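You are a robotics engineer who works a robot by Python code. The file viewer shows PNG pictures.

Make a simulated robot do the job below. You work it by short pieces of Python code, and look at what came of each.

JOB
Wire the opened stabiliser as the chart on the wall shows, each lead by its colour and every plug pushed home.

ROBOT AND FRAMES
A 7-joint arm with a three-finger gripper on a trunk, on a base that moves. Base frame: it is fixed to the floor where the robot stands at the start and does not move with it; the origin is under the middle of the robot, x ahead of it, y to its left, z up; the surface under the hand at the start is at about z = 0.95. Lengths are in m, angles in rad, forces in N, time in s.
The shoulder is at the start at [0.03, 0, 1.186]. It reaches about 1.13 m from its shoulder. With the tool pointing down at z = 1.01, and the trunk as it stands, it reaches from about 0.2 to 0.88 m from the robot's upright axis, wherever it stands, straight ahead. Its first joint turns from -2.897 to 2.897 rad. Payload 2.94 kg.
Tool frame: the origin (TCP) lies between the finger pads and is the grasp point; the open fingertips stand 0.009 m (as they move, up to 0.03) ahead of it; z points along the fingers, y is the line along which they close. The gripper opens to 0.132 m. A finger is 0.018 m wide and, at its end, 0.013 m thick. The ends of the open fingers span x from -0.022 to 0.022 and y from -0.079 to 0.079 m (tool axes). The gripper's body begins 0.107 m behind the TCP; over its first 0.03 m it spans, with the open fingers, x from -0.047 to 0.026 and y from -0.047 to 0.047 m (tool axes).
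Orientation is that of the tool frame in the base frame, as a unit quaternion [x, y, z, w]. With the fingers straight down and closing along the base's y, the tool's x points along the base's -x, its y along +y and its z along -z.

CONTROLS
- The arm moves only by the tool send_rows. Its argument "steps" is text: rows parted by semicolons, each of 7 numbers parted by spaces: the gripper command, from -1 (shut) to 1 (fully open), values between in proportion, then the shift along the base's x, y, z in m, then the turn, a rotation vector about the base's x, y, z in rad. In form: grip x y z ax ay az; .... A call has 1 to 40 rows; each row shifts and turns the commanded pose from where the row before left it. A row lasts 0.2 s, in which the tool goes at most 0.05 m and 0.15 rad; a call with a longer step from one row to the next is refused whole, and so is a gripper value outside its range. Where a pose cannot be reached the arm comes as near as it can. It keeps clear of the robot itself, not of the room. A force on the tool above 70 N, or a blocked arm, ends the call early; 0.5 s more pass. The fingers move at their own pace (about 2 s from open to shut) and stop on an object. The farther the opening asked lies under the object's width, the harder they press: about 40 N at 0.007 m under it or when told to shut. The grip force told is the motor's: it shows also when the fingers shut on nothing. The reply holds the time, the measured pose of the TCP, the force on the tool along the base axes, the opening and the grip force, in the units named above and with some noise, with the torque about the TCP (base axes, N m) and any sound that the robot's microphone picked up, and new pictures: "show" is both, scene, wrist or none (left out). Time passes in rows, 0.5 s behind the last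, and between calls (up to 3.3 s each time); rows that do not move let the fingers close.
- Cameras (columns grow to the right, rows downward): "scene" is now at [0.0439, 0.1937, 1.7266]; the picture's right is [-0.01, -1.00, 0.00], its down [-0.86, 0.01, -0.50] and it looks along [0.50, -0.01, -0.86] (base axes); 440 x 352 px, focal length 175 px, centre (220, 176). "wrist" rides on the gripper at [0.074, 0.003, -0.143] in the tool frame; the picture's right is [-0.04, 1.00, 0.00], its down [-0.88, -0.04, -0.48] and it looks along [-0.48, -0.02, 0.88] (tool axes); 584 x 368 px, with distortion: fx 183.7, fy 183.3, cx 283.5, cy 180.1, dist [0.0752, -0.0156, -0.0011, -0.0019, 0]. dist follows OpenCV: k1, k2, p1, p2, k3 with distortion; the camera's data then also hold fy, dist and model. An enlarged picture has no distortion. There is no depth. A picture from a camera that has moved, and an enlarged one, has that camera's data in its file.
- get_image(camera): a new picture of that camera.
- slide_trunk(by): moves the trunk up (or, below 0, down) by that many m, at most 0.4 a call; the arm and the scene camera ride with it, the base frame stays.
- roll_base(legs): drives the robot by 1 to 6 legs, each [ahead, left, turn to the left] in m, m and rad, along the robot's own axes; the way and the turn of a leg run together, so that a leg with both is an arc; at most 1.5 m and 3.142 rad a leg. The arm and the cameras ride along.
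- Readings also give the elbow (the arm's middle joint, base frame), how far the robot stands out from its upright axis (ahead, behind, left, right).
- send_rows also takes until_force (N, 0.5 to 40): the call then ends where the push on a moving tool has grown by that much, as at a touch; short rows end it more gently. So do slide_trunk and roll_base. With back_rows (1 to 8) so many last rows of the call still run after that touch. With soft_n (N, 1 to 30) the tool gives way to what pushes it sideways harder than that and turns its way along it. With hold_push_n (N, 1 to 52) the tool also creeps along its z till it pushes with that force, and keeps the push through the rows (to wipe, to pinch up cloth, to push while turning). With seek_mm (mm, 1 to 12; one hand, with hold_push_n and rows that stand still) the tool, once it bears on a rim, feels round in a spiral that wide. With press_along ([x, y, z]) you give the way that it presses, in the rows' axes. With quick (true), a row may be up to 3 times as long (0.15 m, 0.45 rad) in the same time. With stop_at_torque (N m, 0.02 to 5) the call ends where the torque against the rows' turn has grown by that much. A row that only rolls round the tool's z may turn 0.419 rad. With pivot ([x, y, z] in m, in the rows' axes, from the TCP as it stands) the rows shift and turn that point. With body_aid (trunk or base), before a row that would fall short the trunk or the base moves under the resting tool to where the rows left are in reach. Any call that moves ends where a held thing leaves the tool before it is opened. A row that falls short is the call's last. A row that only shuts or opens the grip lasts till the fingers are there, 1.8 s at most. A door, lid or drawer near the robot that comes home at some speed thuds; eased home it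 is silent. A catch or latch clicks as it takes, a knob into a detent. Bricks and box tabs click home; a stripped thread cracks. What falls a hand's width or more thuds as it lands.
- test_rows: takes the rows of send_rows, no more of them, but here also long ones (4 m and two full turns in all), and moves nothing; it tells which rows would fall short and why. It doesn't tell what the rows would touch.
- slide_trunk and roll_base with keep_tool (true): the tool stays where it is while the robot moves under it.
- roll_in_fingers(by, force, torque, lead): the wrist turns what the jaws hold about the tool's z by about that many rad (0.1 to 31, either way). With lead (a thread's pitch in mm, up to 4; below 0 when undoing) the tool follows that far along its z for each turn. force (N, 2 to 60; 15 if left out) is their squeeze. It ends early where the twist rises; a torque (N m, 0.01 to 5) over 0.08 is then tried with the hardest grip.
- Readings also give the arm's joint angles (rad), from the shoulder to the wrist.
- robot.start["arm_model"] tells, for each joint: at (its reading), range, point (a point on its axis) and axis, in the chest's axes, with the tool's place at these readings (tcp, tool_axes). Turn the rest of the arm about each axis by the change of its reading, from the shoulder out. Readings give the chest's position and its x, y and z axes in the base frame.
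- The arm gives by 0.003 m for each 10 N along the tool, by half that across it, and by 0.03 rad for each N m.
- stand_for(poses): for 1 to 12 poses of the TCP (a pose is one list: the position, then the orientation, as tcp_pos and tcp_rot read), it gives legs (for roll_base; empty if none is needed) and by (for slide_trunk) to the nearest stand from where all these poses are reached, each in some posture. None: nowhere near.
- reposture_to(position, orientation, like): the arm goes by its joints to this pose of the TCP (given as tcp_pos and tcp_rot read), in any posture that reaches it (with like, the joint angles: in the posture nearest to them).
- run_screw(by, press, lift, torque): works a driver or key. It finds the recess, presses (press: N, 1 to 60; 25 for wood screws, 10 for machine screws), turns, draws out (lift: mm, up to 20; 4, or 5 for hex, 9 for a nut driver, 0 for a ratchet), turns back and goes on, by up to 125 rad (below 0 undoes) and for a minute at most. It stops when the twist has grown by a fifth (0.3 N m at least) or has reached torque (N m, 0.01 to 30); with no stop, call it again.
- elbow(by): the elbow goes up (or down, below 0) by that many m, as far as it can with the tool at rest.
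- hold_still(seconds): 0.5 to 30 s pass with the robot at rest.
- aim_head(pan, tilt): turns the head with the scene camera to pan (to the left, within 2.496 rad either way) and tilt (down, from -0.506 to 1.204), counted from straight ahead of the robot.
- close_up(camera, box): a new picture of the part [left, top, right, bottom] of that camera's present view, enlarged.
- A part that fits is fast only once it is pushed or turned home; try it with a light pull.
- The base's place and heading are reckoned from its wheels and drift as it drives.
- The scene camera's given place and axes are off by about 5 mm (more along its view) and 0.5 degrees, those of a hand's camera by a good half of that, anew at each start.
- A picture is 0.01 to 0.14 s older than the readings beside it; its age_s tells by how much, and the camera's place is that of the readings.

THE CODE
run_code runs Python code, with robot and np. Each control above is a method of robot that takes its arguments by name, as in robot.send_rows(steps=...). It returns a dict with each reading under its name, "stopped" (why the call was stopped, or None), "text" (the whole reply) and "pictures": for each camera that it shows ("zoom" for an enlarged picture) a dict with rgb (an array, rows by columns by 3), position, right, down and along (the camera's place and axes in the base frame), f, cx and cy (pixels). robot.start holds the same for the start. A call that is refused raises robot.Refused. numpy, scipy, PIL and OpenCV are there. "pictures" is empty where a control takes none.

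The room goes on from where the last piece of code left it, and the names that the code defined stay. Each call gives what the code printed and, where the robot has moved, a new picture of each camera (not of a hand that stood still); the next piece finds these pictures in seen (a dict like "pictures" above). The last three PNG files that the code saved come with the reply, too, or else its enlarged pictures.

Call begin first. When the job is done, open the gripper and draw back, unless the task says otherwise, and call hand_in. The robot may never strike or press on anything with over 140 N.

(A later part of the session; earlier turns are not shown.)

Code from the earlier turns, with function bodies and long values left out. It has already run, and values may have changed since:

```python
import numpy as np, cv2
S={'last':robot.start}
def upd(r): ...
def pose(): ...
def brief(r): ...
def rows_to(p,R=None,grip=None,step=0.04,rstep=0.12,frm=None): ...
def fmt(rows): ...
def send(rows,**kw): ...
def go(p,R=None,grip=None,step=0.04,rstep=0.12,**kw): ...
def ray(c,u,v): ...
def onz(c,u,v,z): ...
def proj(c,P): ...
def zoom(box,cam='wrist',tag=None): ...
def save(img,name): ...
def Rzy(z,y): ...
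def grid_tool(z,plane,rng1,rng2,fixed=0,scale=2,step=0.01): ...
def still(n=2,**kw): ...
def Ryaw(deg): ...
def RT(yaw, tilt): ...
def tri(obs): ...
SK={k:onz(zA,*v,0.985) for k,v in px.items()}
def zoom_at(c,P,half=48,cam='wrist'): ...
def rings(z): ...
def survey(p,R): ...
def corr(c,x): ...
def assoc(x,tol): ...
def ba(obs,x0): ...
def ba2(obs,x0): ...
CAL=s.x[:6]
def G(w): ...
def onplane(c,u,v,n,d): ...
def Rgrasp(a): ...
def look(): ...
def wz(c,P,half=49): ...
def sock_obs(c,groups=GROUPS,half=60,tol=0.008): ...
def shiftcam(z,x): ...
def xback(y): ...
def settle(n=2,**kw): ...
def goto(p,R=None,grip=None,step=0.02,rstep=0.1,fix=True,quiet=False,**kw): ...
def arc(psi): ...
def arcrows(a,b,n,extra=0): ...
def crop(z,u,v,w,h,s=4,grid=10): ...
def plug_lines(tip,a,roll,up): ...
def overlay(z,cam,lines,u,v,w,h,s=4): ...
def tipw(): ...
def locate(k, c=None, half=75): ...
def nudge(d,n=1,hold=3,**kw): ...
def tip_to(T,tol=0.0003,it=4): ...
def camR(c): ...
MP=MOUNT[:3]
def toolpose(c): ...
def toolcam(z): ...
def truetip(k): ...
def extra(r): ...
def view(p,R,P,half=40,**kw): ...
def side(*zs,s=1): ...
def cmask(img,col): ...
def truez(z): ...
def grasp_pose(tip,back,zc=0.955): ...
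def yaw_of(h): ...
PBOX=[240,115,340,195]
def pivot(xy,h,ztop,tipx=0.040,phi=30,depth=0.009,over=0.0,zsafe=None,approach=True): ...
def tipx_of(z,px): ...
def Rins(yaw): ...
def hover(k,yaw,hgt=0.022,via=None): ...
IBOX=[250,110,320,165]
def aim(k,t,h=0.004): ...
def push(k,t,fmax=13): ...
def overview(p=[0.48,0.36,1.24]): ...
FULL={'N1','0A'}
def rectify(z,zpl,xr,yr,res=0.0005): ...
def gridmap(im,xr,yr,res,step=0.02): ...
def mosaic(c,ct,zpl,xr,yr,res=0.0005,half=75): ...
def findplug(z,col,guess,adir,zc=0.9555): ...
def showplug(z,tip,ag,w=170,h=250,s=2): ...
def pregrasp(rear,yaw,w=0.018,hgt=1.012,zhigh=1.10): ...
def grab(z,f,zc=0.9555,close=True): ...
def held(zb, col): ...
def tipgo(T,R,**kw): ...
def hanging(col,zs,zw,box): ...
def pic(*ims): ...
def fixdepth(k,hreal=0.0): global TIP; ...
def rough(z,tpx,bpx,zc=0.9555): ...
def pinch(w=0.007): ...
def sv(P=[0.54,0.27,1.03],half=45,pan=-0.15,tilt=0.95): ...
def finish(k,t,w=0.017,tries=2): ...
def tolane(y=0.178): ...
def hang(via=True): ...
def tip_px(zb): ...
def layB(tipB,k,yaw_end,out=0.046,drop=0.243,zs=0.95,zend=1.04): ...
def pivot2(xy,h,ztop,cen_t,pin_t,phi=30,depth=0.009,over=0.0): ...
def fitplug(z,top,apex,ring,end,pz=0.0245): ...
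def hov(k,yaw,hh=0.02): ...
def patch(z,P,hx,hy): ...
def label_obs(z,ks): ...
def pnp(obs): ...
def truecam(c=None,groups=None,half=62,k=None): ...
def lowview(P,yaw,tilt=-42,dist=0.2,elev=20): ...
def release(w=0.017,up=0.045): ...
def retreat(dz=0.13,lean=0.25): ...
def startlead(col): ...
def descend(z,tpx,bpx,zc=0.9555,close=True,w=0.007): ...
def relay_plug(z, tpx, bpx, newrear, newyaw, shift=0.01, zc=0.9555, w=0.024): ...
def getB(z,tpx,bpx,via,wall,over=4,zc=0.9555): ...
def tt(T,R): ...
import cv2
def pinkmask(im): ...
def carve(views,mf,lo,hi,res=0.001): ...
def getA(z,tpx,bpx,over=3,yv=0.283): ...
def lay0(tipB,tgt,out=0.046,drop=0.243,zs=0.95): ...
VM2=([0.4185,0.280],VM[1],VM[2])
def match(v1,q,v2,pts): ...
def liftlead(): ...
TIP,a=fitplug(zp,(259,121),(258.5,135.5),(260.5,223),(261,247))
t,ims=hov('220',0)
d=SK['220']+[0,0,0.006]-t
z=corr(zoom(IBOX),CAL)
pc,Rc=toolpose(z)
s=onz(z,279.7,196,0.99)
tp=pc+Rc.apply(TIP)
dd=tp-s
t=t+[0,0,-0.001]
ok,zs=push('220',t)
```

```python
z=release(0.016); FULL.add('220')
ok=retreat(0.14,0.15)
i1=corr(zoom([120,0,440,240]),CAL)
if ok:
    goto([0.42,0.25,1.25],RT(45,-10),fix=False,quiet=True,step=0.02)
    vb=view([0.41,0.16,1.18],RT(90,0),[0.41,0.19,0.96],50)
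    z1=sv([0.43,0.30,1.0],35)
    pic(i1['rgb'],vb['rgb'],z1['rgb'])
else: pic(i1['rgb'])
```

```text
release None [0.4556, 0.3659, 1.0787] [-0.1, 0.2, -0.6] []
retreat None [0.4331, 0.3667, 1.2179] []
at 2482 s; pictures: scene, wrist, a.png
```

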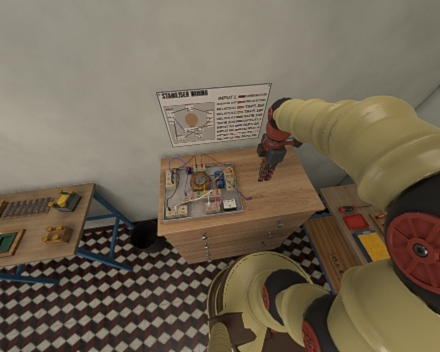

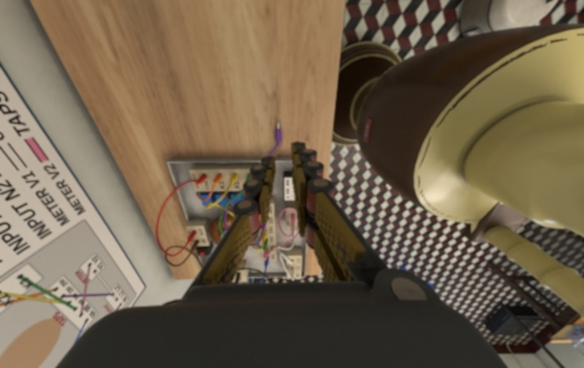

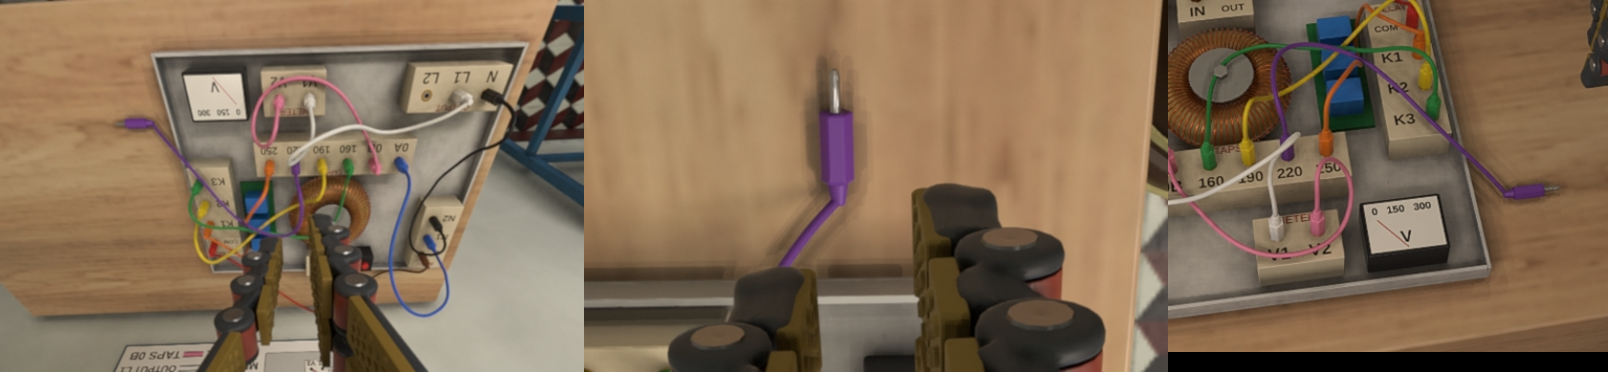

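```python
rear,yw,ag=rough(vb,(251,68),(255,203)); print(rear)
z=pregrasp(rear+ag*0.010,yw,0.022,hgt=1.014,zhigh=1.12)
pic(crop(z,285,190,260,300,2))
```

```text
tip [0.4218 0.1521 0.9555] len 0.0453 yaw 89.0
[0.42245005 0.19005574 0.9555    ]
at 2486 s; pictures: scene, wrist, a.png
```

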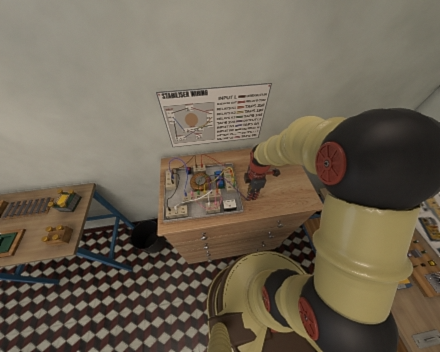

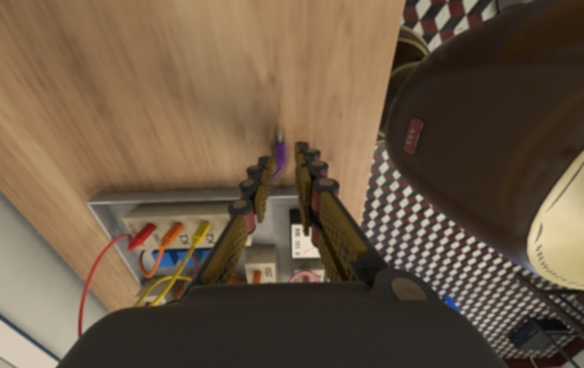

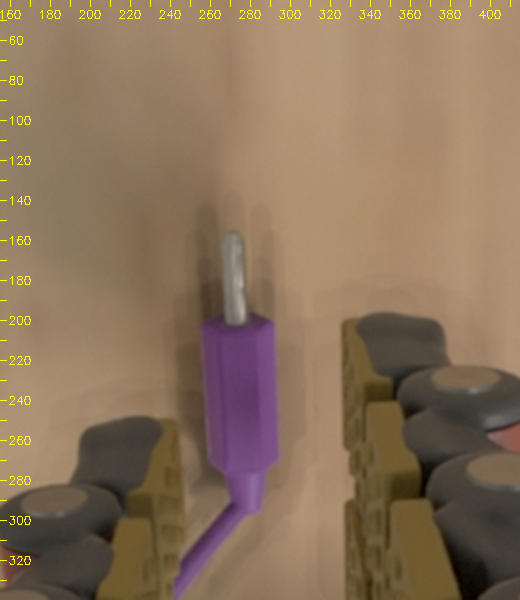

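```python
za,z=relay_plug(z,(271.3,155),(279.5,296),[0.418,0.190],58,w=0.020)
pic(crop(za,285,190,200,300,2), crop(z,285,190,260,300,2) if z else za['rgb'], sv([0.43,0.24,1.0],30)['rgb'])
```

```text
len 0.0459 d [ 0.0033  0.0027 -0.033 ] rv [0.003 0.001 0.01 ]
touch True [0.4236, 0.1866, 0.9786] 0.9784
w 0.0116 16.0
True [0.4126, 0.1841, 0.979]
at 2504 s; pictures: scene, wrist, a.png
```

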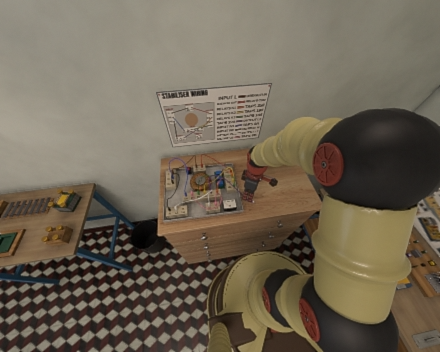

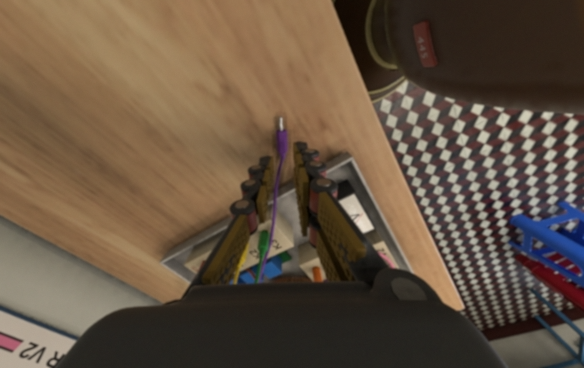

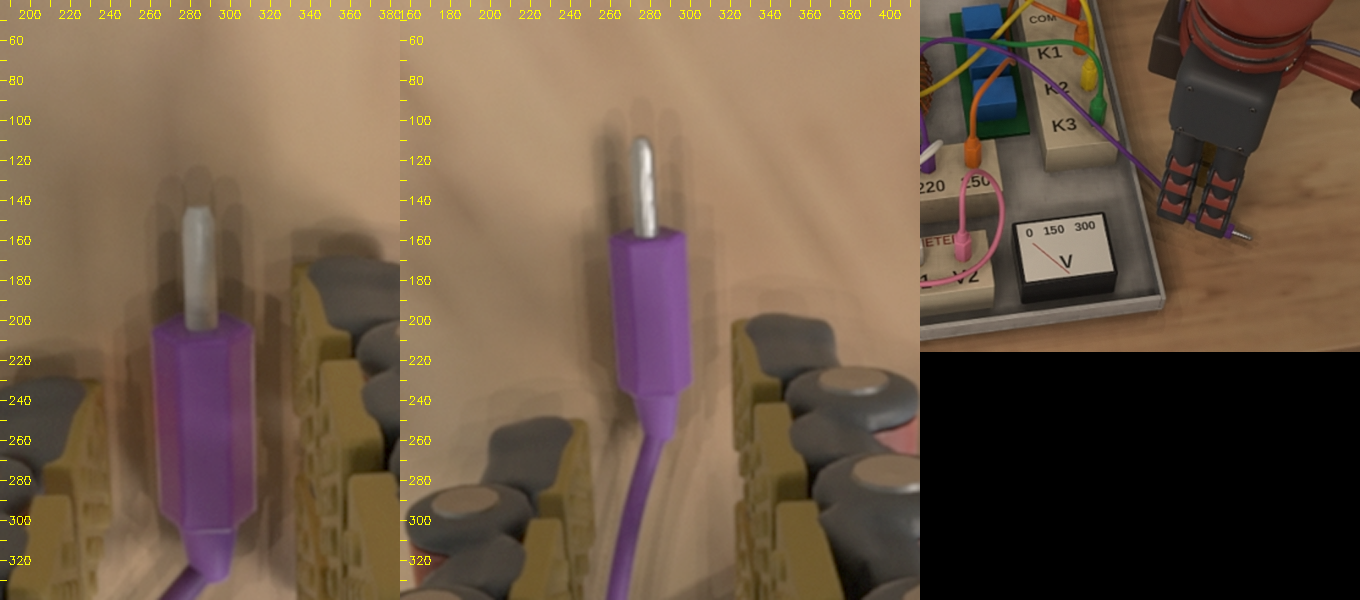

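```python
via=[([0.418,0.19,1.03],RT(58,0)),([0.41,0.22,1.07],RT(30,-10)),([0.42,0.265,1.07],RT(0,-25))]
zp,ims=getB(z,(275.7,108),(285.5,259),via,VM2,over=4); pic(*ims,sv([0.45,0.32,1.02],40)['rgb'])
```

```text
len 0.0453 d [-0.0002 -0.0013 -0.0291] rv [ 0.004 -0.003  0.022]
touch True [0.4176, 0.1906, 0.9797] 0.9792
t 2512.1 pos [0.4177, 0.1899, 0.9998] rot [-0.494, 0.869, 0.0, 0.0] F [-0.4, 0.0, 0.7] T [0.01, 0.03, 0.0] w 0.0119 ff 19.6 stop None
tip row 98 0.03928264516162221 0.0119
end of arc [2.3, -0.59, 0.6] 0.0119 20.5
t 2528.8 pos [0.4167, 0.2823, 1.0655] rot [-0.007, 0.965, 0.004, 0.262] F [0.3, -0.1, 0.0] T [-0.03, -0.01, -0.03] w 0.0119 ff 19.6 stop None
at 2530 s; pictures: scene, wrist, a.png
```

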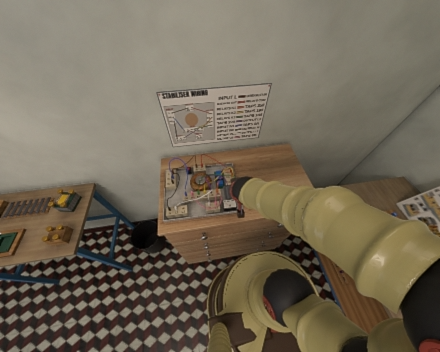

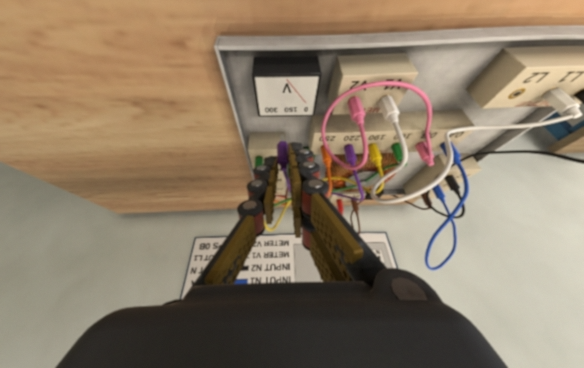

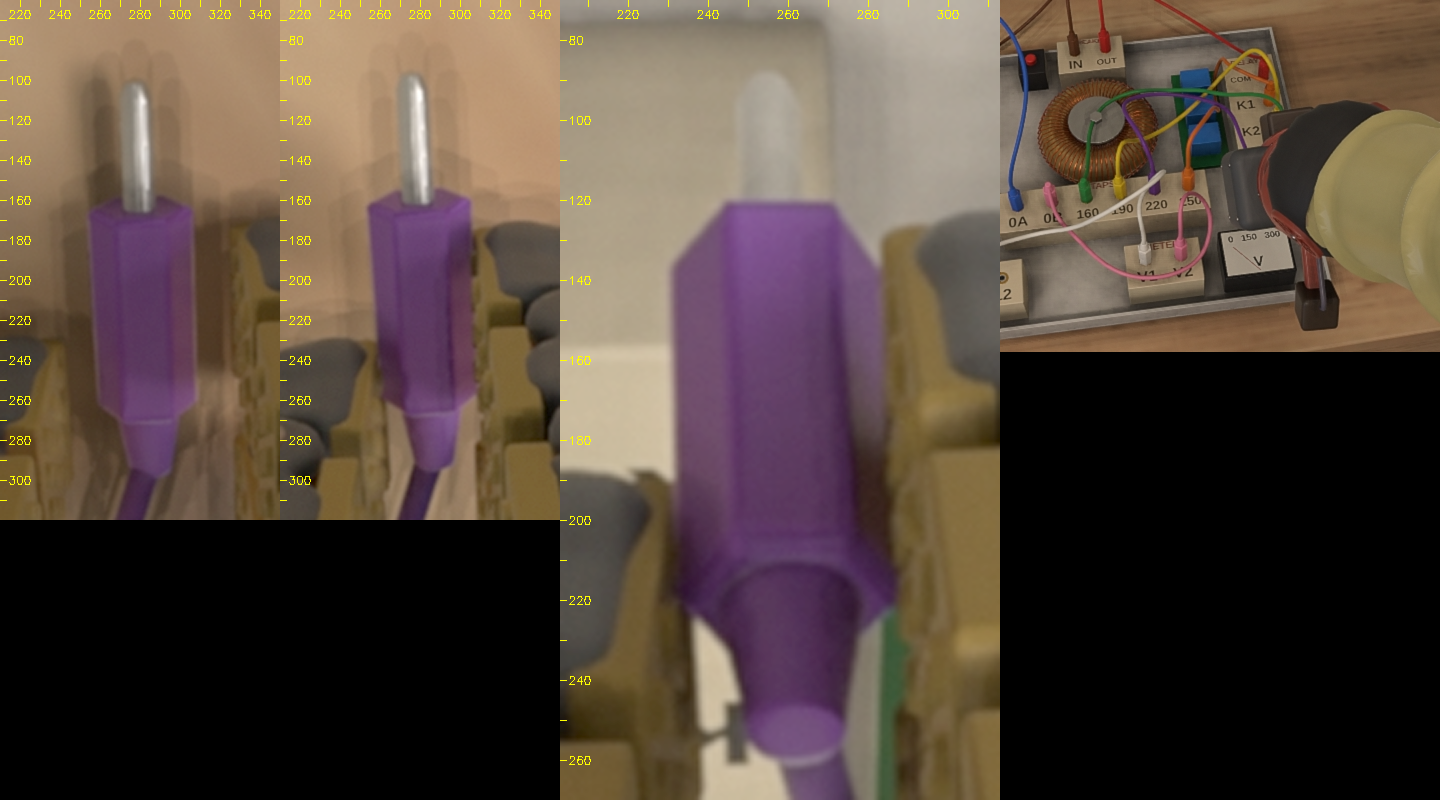

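```python
TIP,a=fitplug(zp,(255,87.5),(258,118.3),(260.5,224),(262,253.5))
for T in ([0.425,0.27,1.09],[0.43,0.29,1.16],[0.42,0.40,1.17],[0.39,0.495,1.11],[0.385,0.497,1.04]):
    r=tipgo(T,Rins(0),step=0.008,until_force=2.0); print(r['stopped'],r['tcp_pos'])
    if r['stopped']: break
z2=corr(zoom([80,30,400,290]),CAL)
pic(crop(corr(zoom(PBOX),CAL),258,170,110,186,2),z2['rgb'])
```

```text
pinch [ 5.9 -0.9 24.6] alpha [29.1 -1.2] tip [22.5 -1.6 54.3] res 1.1
None [0.4194, 0.2706, 1.1502]
None [0.4224, 0.29, 1.2219]
None [0.4154, 0.4022, 1.2271]
None [0.3841, 0.494, 1.1681]
None [0.3779, 0.4975, 1.1005]
at 2553 s; pictures: scene, wrist, a.png
```

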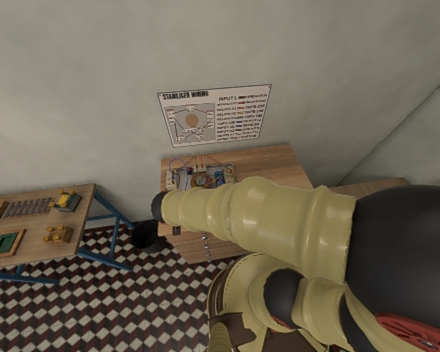

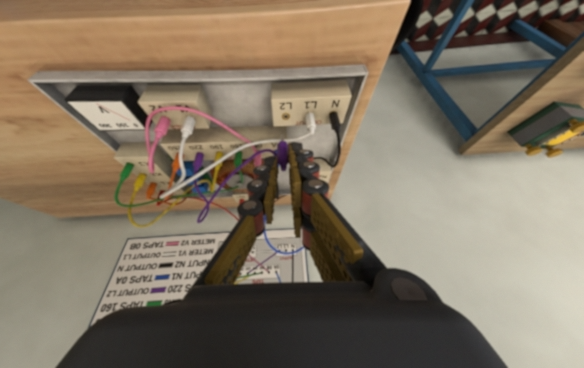

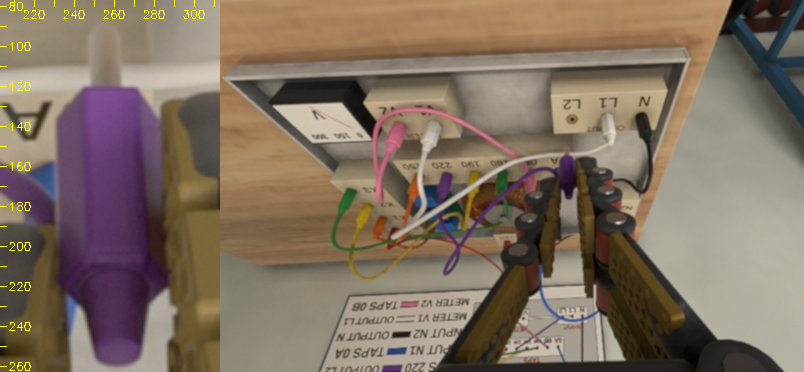

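```python
r=tipgo([0.392,0.499,1.012],Rins(0),step=0.005,until_force=2.5); print(r['stopped'])
t,ims=hov('L2',0); print(t,S['pnp']); pic(*ims)
```

```text
None
  true tip 4 [-1.29 -1.14 19.57] axis [ 0.003  0.001 -1.   ]
[0.40093492 0.49977901 1.00956664] (['L1_l', 'L2', 'L2_l', 'N_l'], np.float64(0.036))
at 2557 s; pictures: scene, wrist, a.png
```

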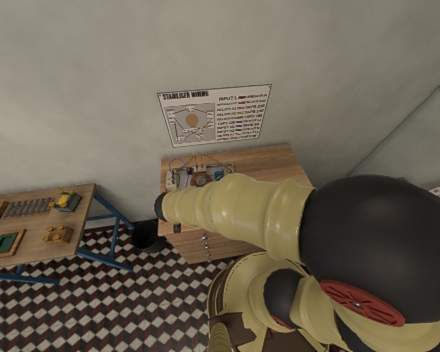

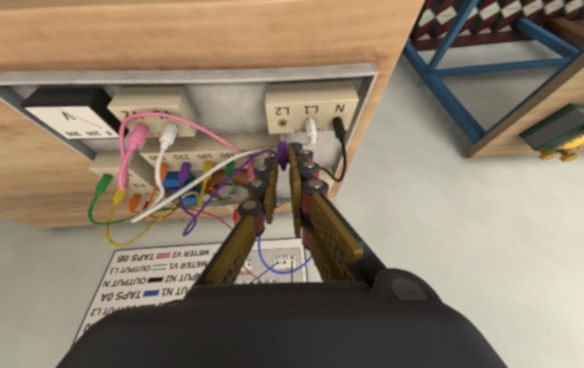

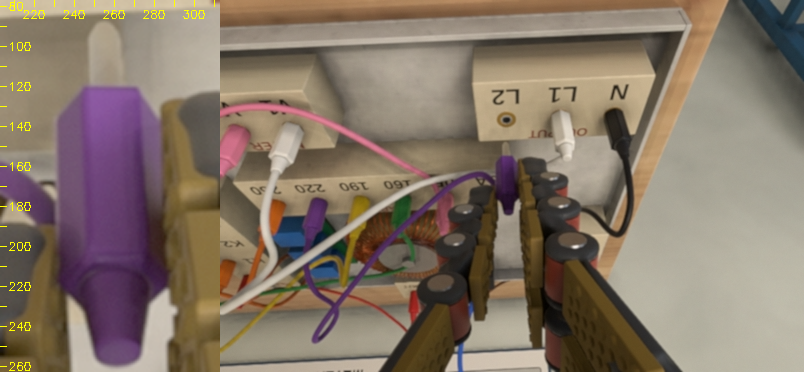

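```python
ok,ims=finish('L2',t,w=0.0165); ims.append(corr(zoom([120,40,400,280]),CAL)['rgb']); pic(*ims)
```

```text
true tip 3 [0.33 0.05 3.37] axis [ 0.001  0.003 -1.   ]
  depth 6.8 [-1.31, 0.9, 2.95] None
  depth 9.5 [0.01, -1.51, 3.05] []
  depth 9.7 [-0.45, -1.74, 5.1] []
  depth 10.4 [1.13, -1.07, 8.25] []
  depth 13.1 [-0.21, -1.99, 8.96] []
  depth 14.1 [0.13, -0.97, 8.45] ['heard: snap']
  depth 14.6 [0.01, -1.26, 10.26] []
  depth 14.8 [-0.11, -1.74, 13.07] []
HOME
release None [0.3747, 0.5022, 1.0741] [-0.1, 0.3, -0.8] []
at 2577 s; pictures: scene, wrist, a.png
```

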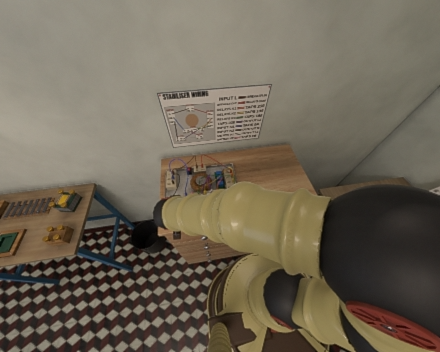

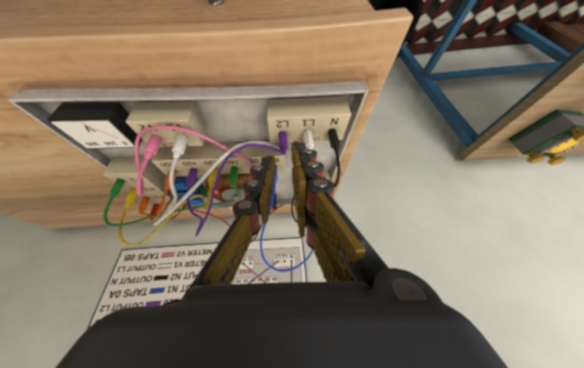

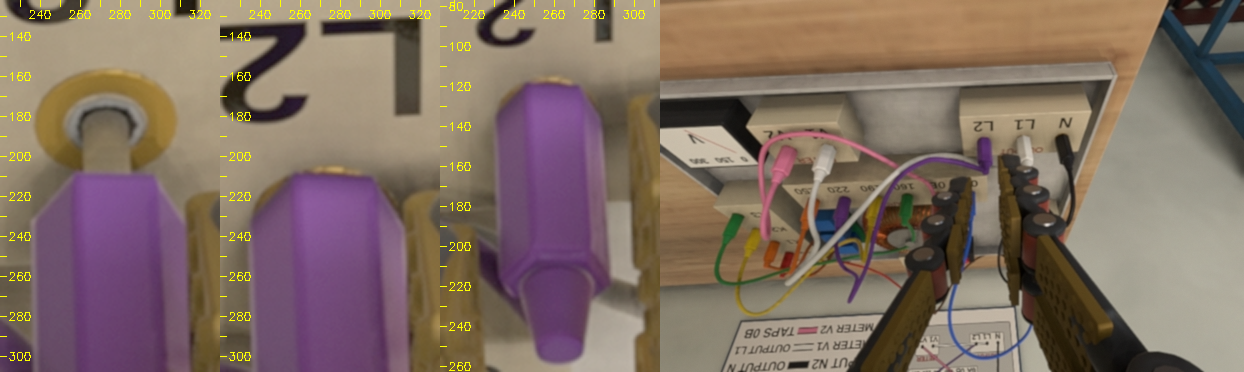

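```python
ok=retreat(0.14,0.2)
print(len(FULL))
pic(corr(zoom([120,0,400,220]),CAL)['rgb'])
```

```text
retreat None [0.3483, 0.5004, 1.2146] []
20
at 2584 s; pictures: scene, wrist, a.png
```

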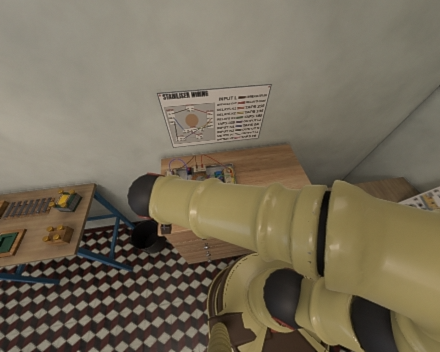

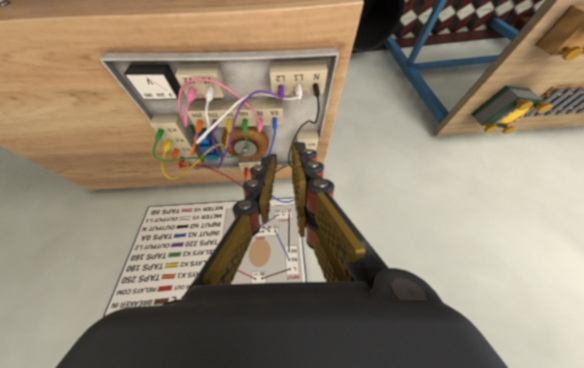

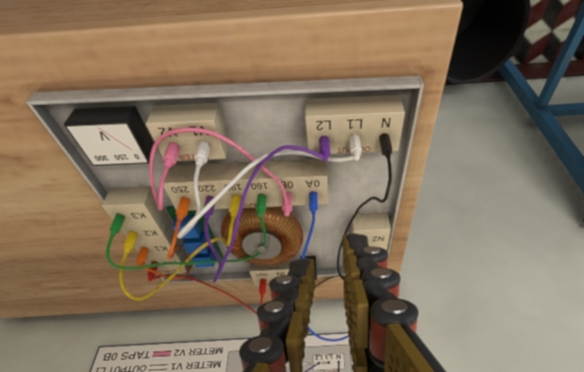

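```python
def campose(C,yaw,tilt):
    R=RT(yaw,tilt); return np.array(C,float)-R.apply(MP),R
def tp_(p1,R1):
    p,R0=pose(); d=p1-p; rv=(R1*R0.inv()).as_rotvec()
    return robot.test_rows(steps=f"{S['grip']} {d[0]} {d[1]} {d[2]} {rv[0]} {rv[1]} {rv[2]}")['text']
for C,yaw,tilt in (([0.15,0.53,1.07],0,-45),([0.15,0.42,1.07],0,-45),([0.17,0.60,1.07],-20,-45),([0.53,0.01,1.06],90,-45),([0.57,0.80,1.06],-90,-45)):
    p1,R1=campose(C,yaw,tilt); print(C,p1.round(3),(p1+R1.apply([0,0,0.025])).round(3),tp_(p1,R1))
print(S['last']['text'])
```

```text
[0.15, 0.53, 1.07] [0.301 0.527 1.023] [0.318 0.527 1.005] every row is in reach
[0.15, 0.42, 1.07] [0.301 0.417 1.023] [0.318 0.417 1.005] every row is in reach
[0.17, 0.6, 1.07] [0.311 0.546 1.023] [0.327 0.54  1.005] every row is in reach
[0.53, 0.01, 1.06] [0.533 0.161 1.013] [0.533 0.178 0.995] every row is in reach
[0.57, 0.8, 1.06] [0.567 0.649 1.013] [0.567 0.632 0.995] every row is in reach
time_s: 2583.7
tcp_pos: [0.3483, 0.5004, 1.2146]
tcp_rot: [0.006, 0.968, 0.011, 0.252]
ft_force: [0.3, -1.1, -0.3]
mean force: [-0.15, -0.06, 0.36]
ft_torque: [0.0, 0.01, 0.01]
grip_width: 0.0159
finger_force: 0.0
joint angles: [-0.949, -0.466, 0.536, 1.997, -0.553, 0.82, 1.288]
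elbow: [-0.0108, 0.1849, 1.6115]
joints allow a turn about the tool's z of: [1.745, -4.363]
trunk travel left (down, up): [-0.254, 0.286]
robot x, y, heading: [-0.0155, 0.2204, -0.003]
stands out: [0.394, 0.274, 0.34, 0.27]
chest position: [-0.0126, 0.2197, 1.1892]
chest axes: [[1.0, -0.0039, -0.0015], [0.0039, 1.0, -0.0019], [0.0015, 0.0019, 1.0]]
head pan, tilt: [-0.15, 0.951]
at 2584 s; pictures: scene, wrist
```

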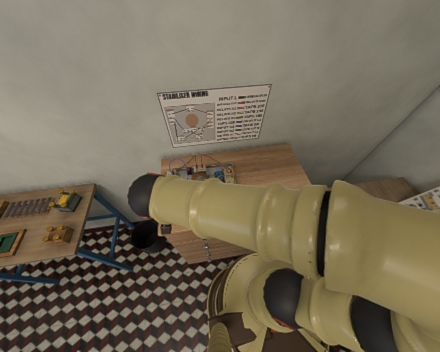

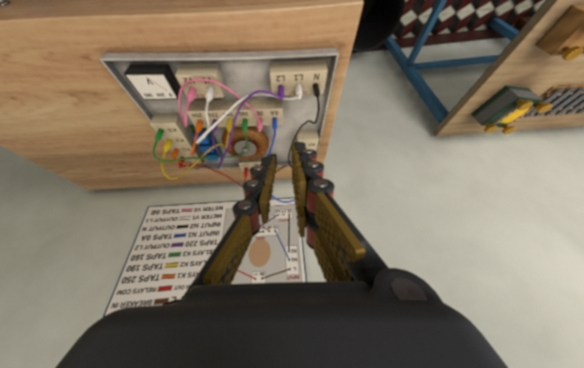

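```python
from PIL import Image, ImageDraw
def seatpics(keys,w=80,h=80,s=3):
    c=look(); out=[]
    for k in keys:
        z=wz(c,SK[k]+[0,0,0.008],49); u,v=proj(z,[SK[k]+[0,0,0.005]])[0][:2]
        im=np.pad(z['rgb'],((100,100),(100,100),(0,0))); u=int(u)+100; v=int(v)+100
        cr=im[v-h//2:v+h//2,u-w//2:u+w//2][::-1,::-1]
        cr=cv2.resize(cr,None,fx=s,fy=s,interpolation=cv2.INTER_CUBIC)
        I=Image.fromarray(cr); d=z['position']-SK[k]
        ImageDraw.Draw(I).text((3,3),f"{k} el{np.degrees(np.arctan2(d[2],np.hypot(d[0],d[1]))):.0f} d{np.linalg.norm(d):.2f}",fill=(255,255,0))
        out.append(np.array(I))
    return out
p1,R1=campose([0.16,0.50,1.06],0,-45)
goto(p1+[-0.01,0,0.15],R1,grip=G(0.125),fix=False,quiet=True,step=0.02)
r=goto(p1,R1,fix=False,quiet=True,step=0.012,until_force=4); print(r['stopped'])
A1=seatpics(['N','L1','L2','0A','0B','160'],s=4)
pic(*A1)
```

```text
None
at 2593 s; pictures: scene, wrist, a.png
```

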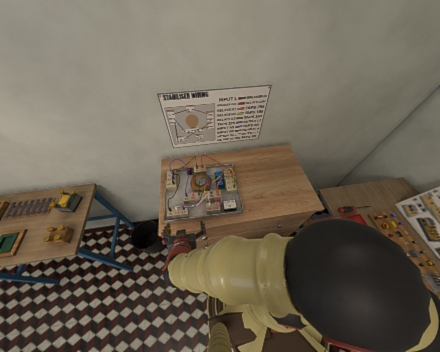

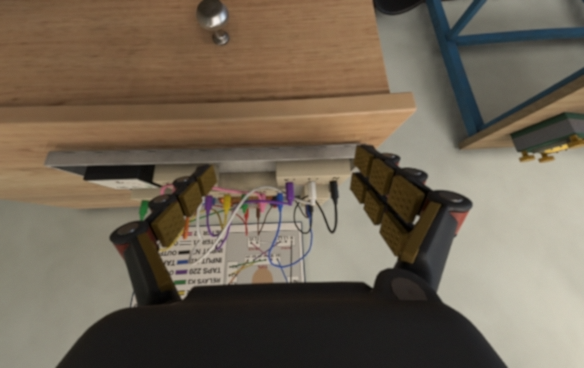

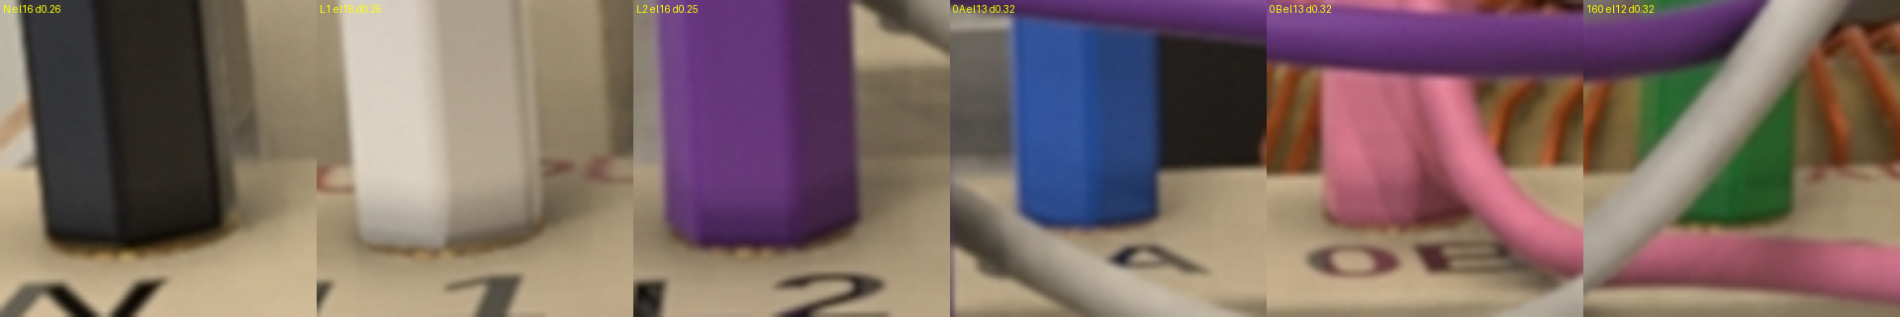

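```python
p1,R1=campose([0.16,0.385,1.075],0,-45); print(tp_(p1,R1))
r=goto(p1,R1,fix=False,quiet=True,step=0.012,until_force=4); print(r['stopped'])
A2=seatpics(['160','190','220','250','V1','V2'],s=4)
pic(*A2)
```

```text
every row is in reach
None
at 2600 s; pictures: scene, wrist, a.png
```

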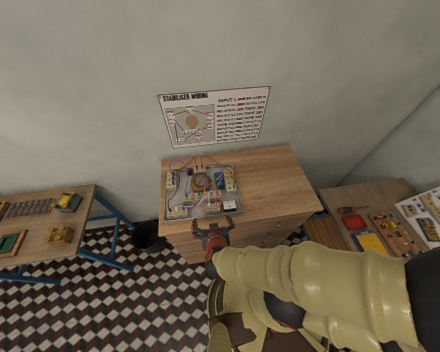

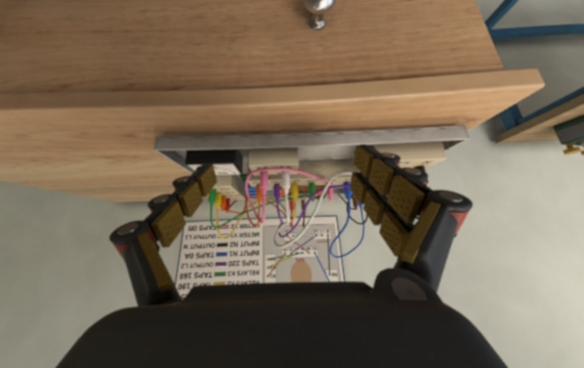

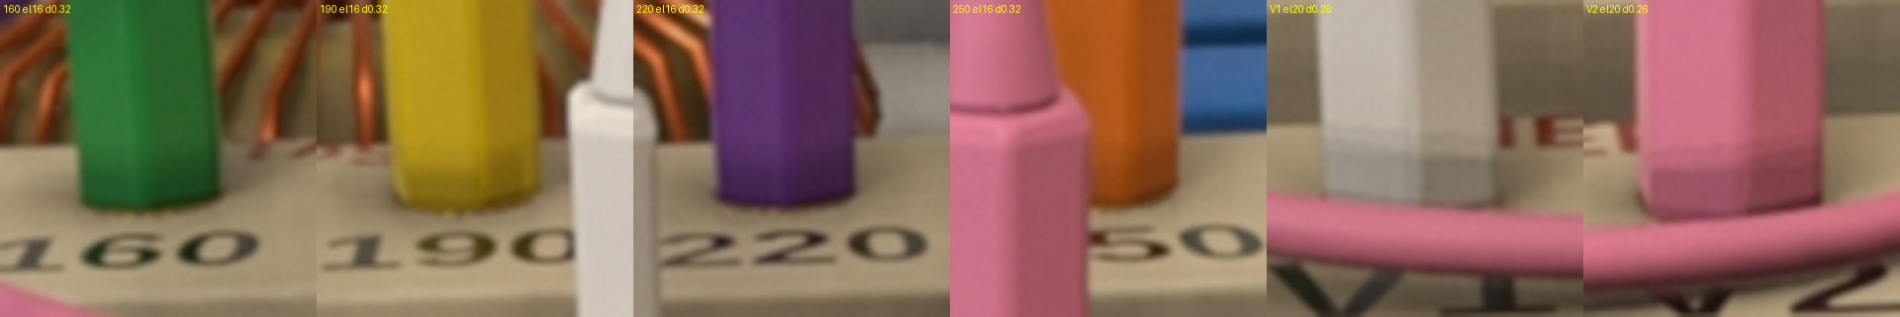

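```python
p1,R1=campose([0.17,0.40,1.115],0,-45)
r=goto(p1,R1,fix=False,quiet=True,step=0.012,until_force=4)
A3=seatpics(['V1','V2'],s=4)
goto([0.33,0.38,1.25],RT(0,-30),fix=False,quiet=True,step=0.02)
goto([0.42,0.16,1.25],RT(45,-30),fix=False,quiet=True,step=0.02)
p1,R1=campose([0.528,0.0,1.065],90,-45); print(tp_(p1,R1))
goto(p1+[0,-0.01,0.15],R1,fix=False,quiet=True,step=0.02)
r=goto(p1,R1,fix=False,quiet=True,step=0.012,until_force=4); print(r['stopped'])
A4=seatpics(['K3','K2','K1','COM'],s=4)
pic(*A3,*A4)
```

```text
every row is in reach
None
at 2619 s; pictures: scene, wrist, a.png
```

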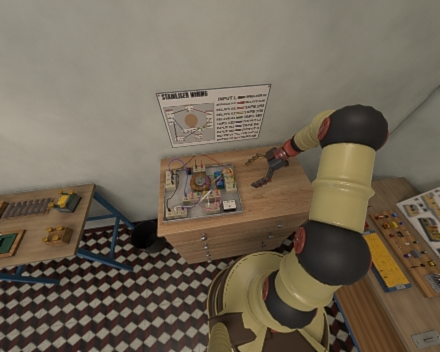

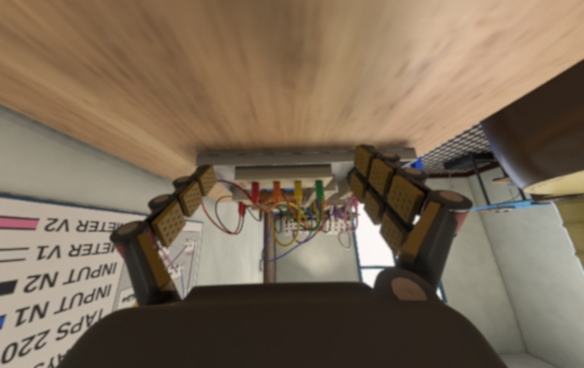

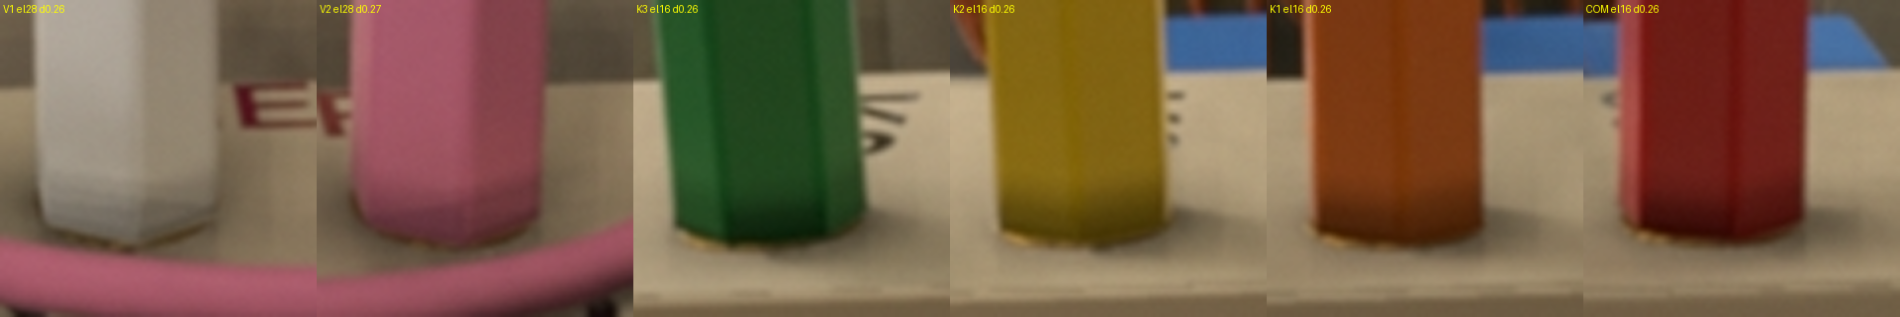

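```python
p1,R1=campose([0.59,0.02,1.10],90,-45); print(tp_(p1,R1))
r=goto(p1,R1,grip=G(0.09),fix=False,quiet=True,step=0.012,until_force=4)
A5=seatpics(['OUT','IN'],s=4,w=70)
goto([0.52,0.17,1.27],RT(80,-25),fix=False,quiet=True,step=0.02)
goto([0.47,0.38,1.30],RT(0,-10),fix=False,quiet=True,step=0.025)
p1,R1=campose([0.565,0.82,1.075],-90,-45); print(p1,tp_(p1,R1))
goto([0.50,0.60,1.30],RT(-60,-20),fix=False,quiet=True,step=0.025)
pic(*A5)
```

```text
every row is in reach
[0.56210344 0.66938332 1.02771305] every row is in reach
at 2635 s; pictures: scene, wrist, a.png
```

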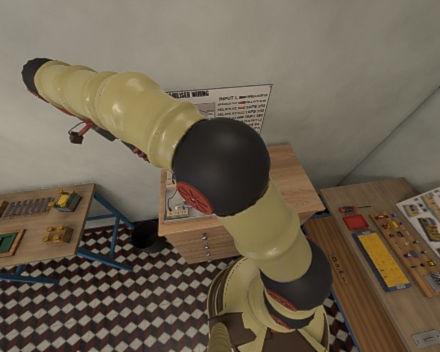

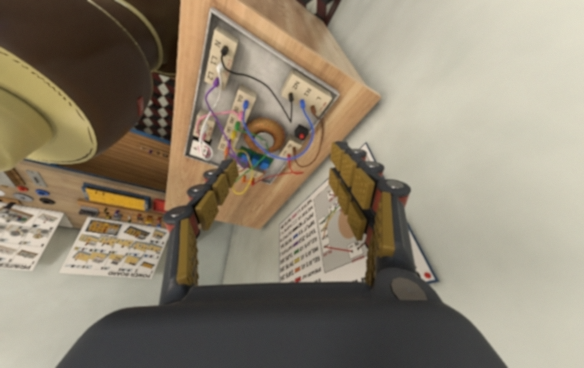

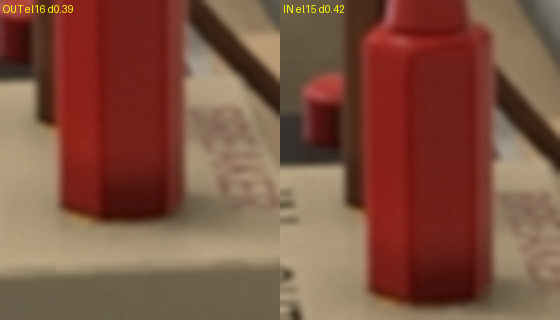

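```python
goto(p1+[0,0.01,0.17],R1,fix=False,quiet=True,step=0.02)
r=goto(p1,R1,fix=False,quiet=True,step=0.012,until_force=4); print(r['stopped'])
A6=seatpics(['N2','N1','L','IN','OUT'],s=4)
pic(*A6)
```

```text
None
at 2646 s; pictures: scene, wrist, a.png
```

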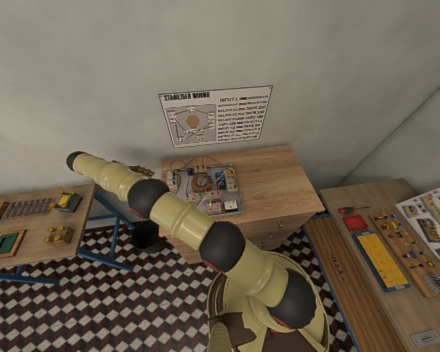

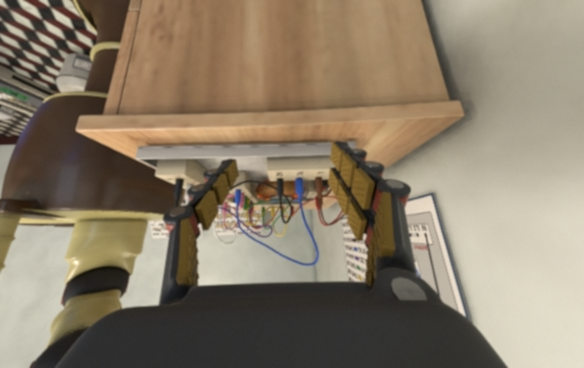

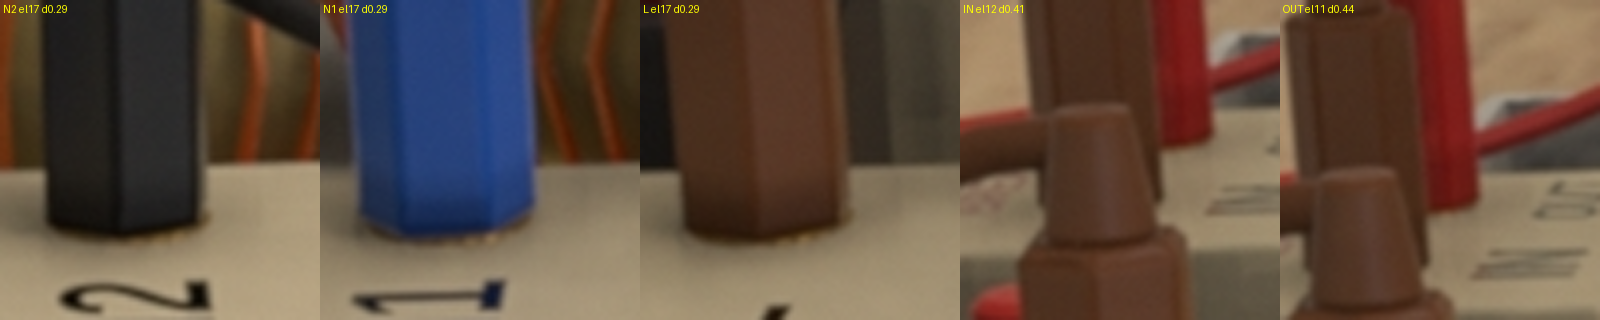

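```python
p1,R1=campose([0.535,0.815,1.115],-90,-45)
r=goto(p1,R1,fix=False,quiet=True,step=0.012,until_force=4); print(r['stopped'])
A7=seatpics(['IN','OUT'],s=4)
goto(p1+[0,0.0,0.22],R1,fix=False,quiet=True,step=0.02)
goto([0.50,0.55,1.31],RT(-45,-10),fix=False,quiet=True,step=0.025)
goto([0.52,0.41,1.24],RT(0,0),grip=G(0.13),fix=False,quiet=True,step=0.025)
c=look(); zt=wz(c,[0.50,0.41,1.0],125)
save(np.hstack(A7),'b.png'); save(cv2.resize(zt['rgb'][::-1,::-1],None,fx=2,fy=2,interpolation=cv2.INTER_CUBIC),'c.png')
```

```text
None
at 2658 s; pictures: scene, wrist, b.png, c.png
```

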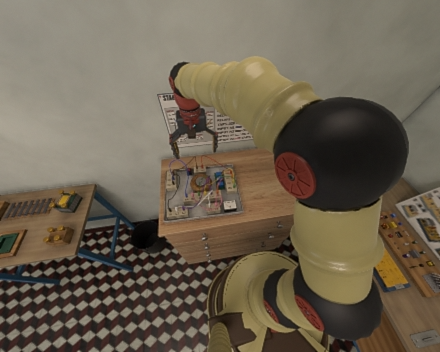

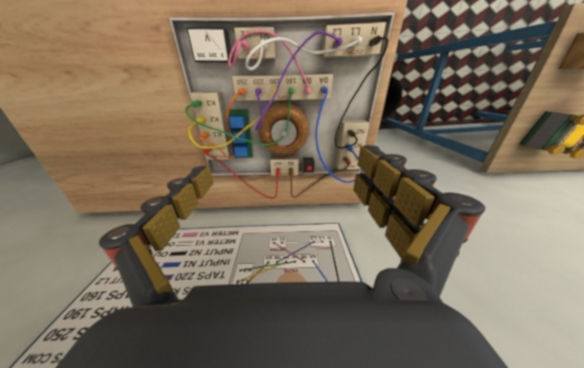

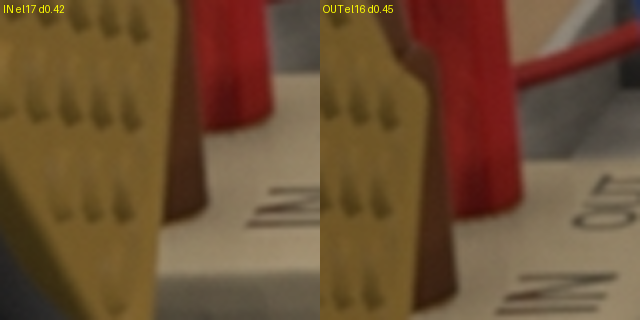

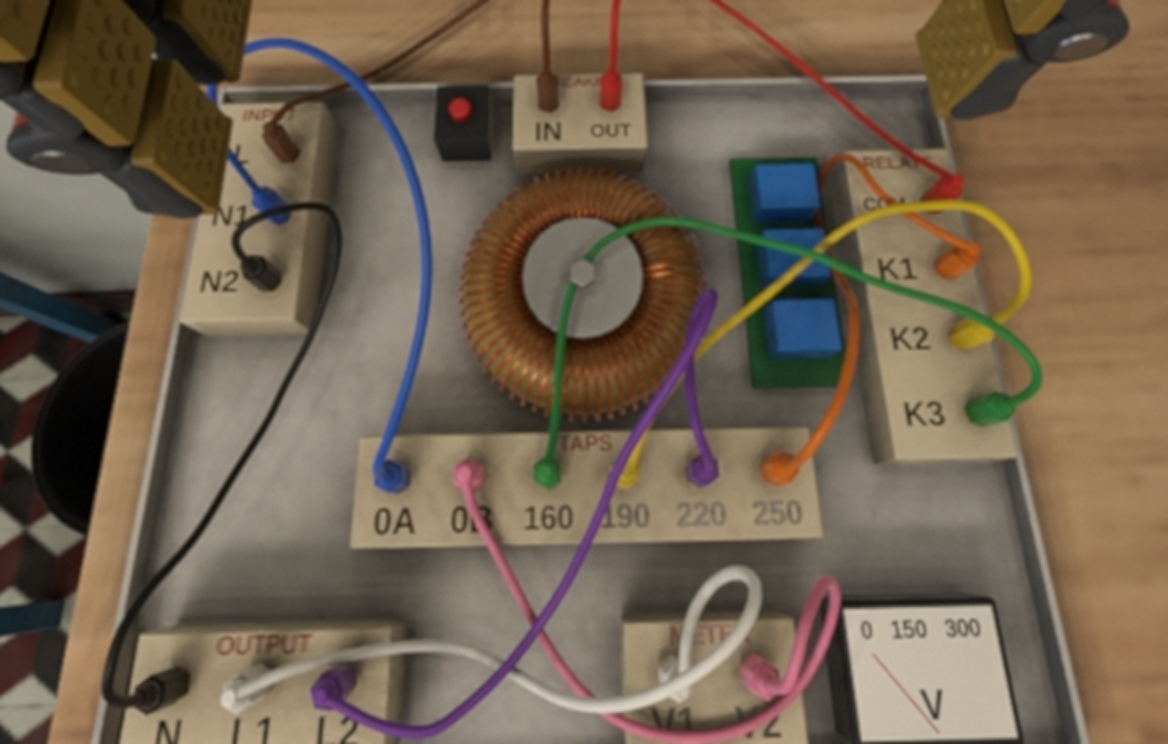

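```python
goto([0.45,0.25,1.30],RT(0,0),grip=1,fix=False,quiet=True,step=0.025)
goto([0.40,-0.02,1.30],RT(0,0),grip=1,fix=False,quiet=True,step=0.025)
r=upd(robot.hold_still(seconds=4)); print(extra(r),r['tcp_pos'],r['grip_width'])
zc=robot.close_up(camera='scene',box=[150,75,280,155])['pictures']['zoom']['rgb']
zs=robot.close_up(camera='scene',box=[155,145,255,225])['pictures']['zoom']['rgb']
save(cv2.resize(zc,None,fx=2.4,fy=2.4,interpolation=cv2.INTER_CUBIC),'b.png'); save(cv2.resize(zs,None,fx=2.4,fy=2.4,interpolation=cv2.INTER_CUBIC),'c.png')
```

```text
[] [0.4002, -0.0211, 1.2985] 0.1293
at 2667 s; pictures: scene, wrist, b.png, c.png
```

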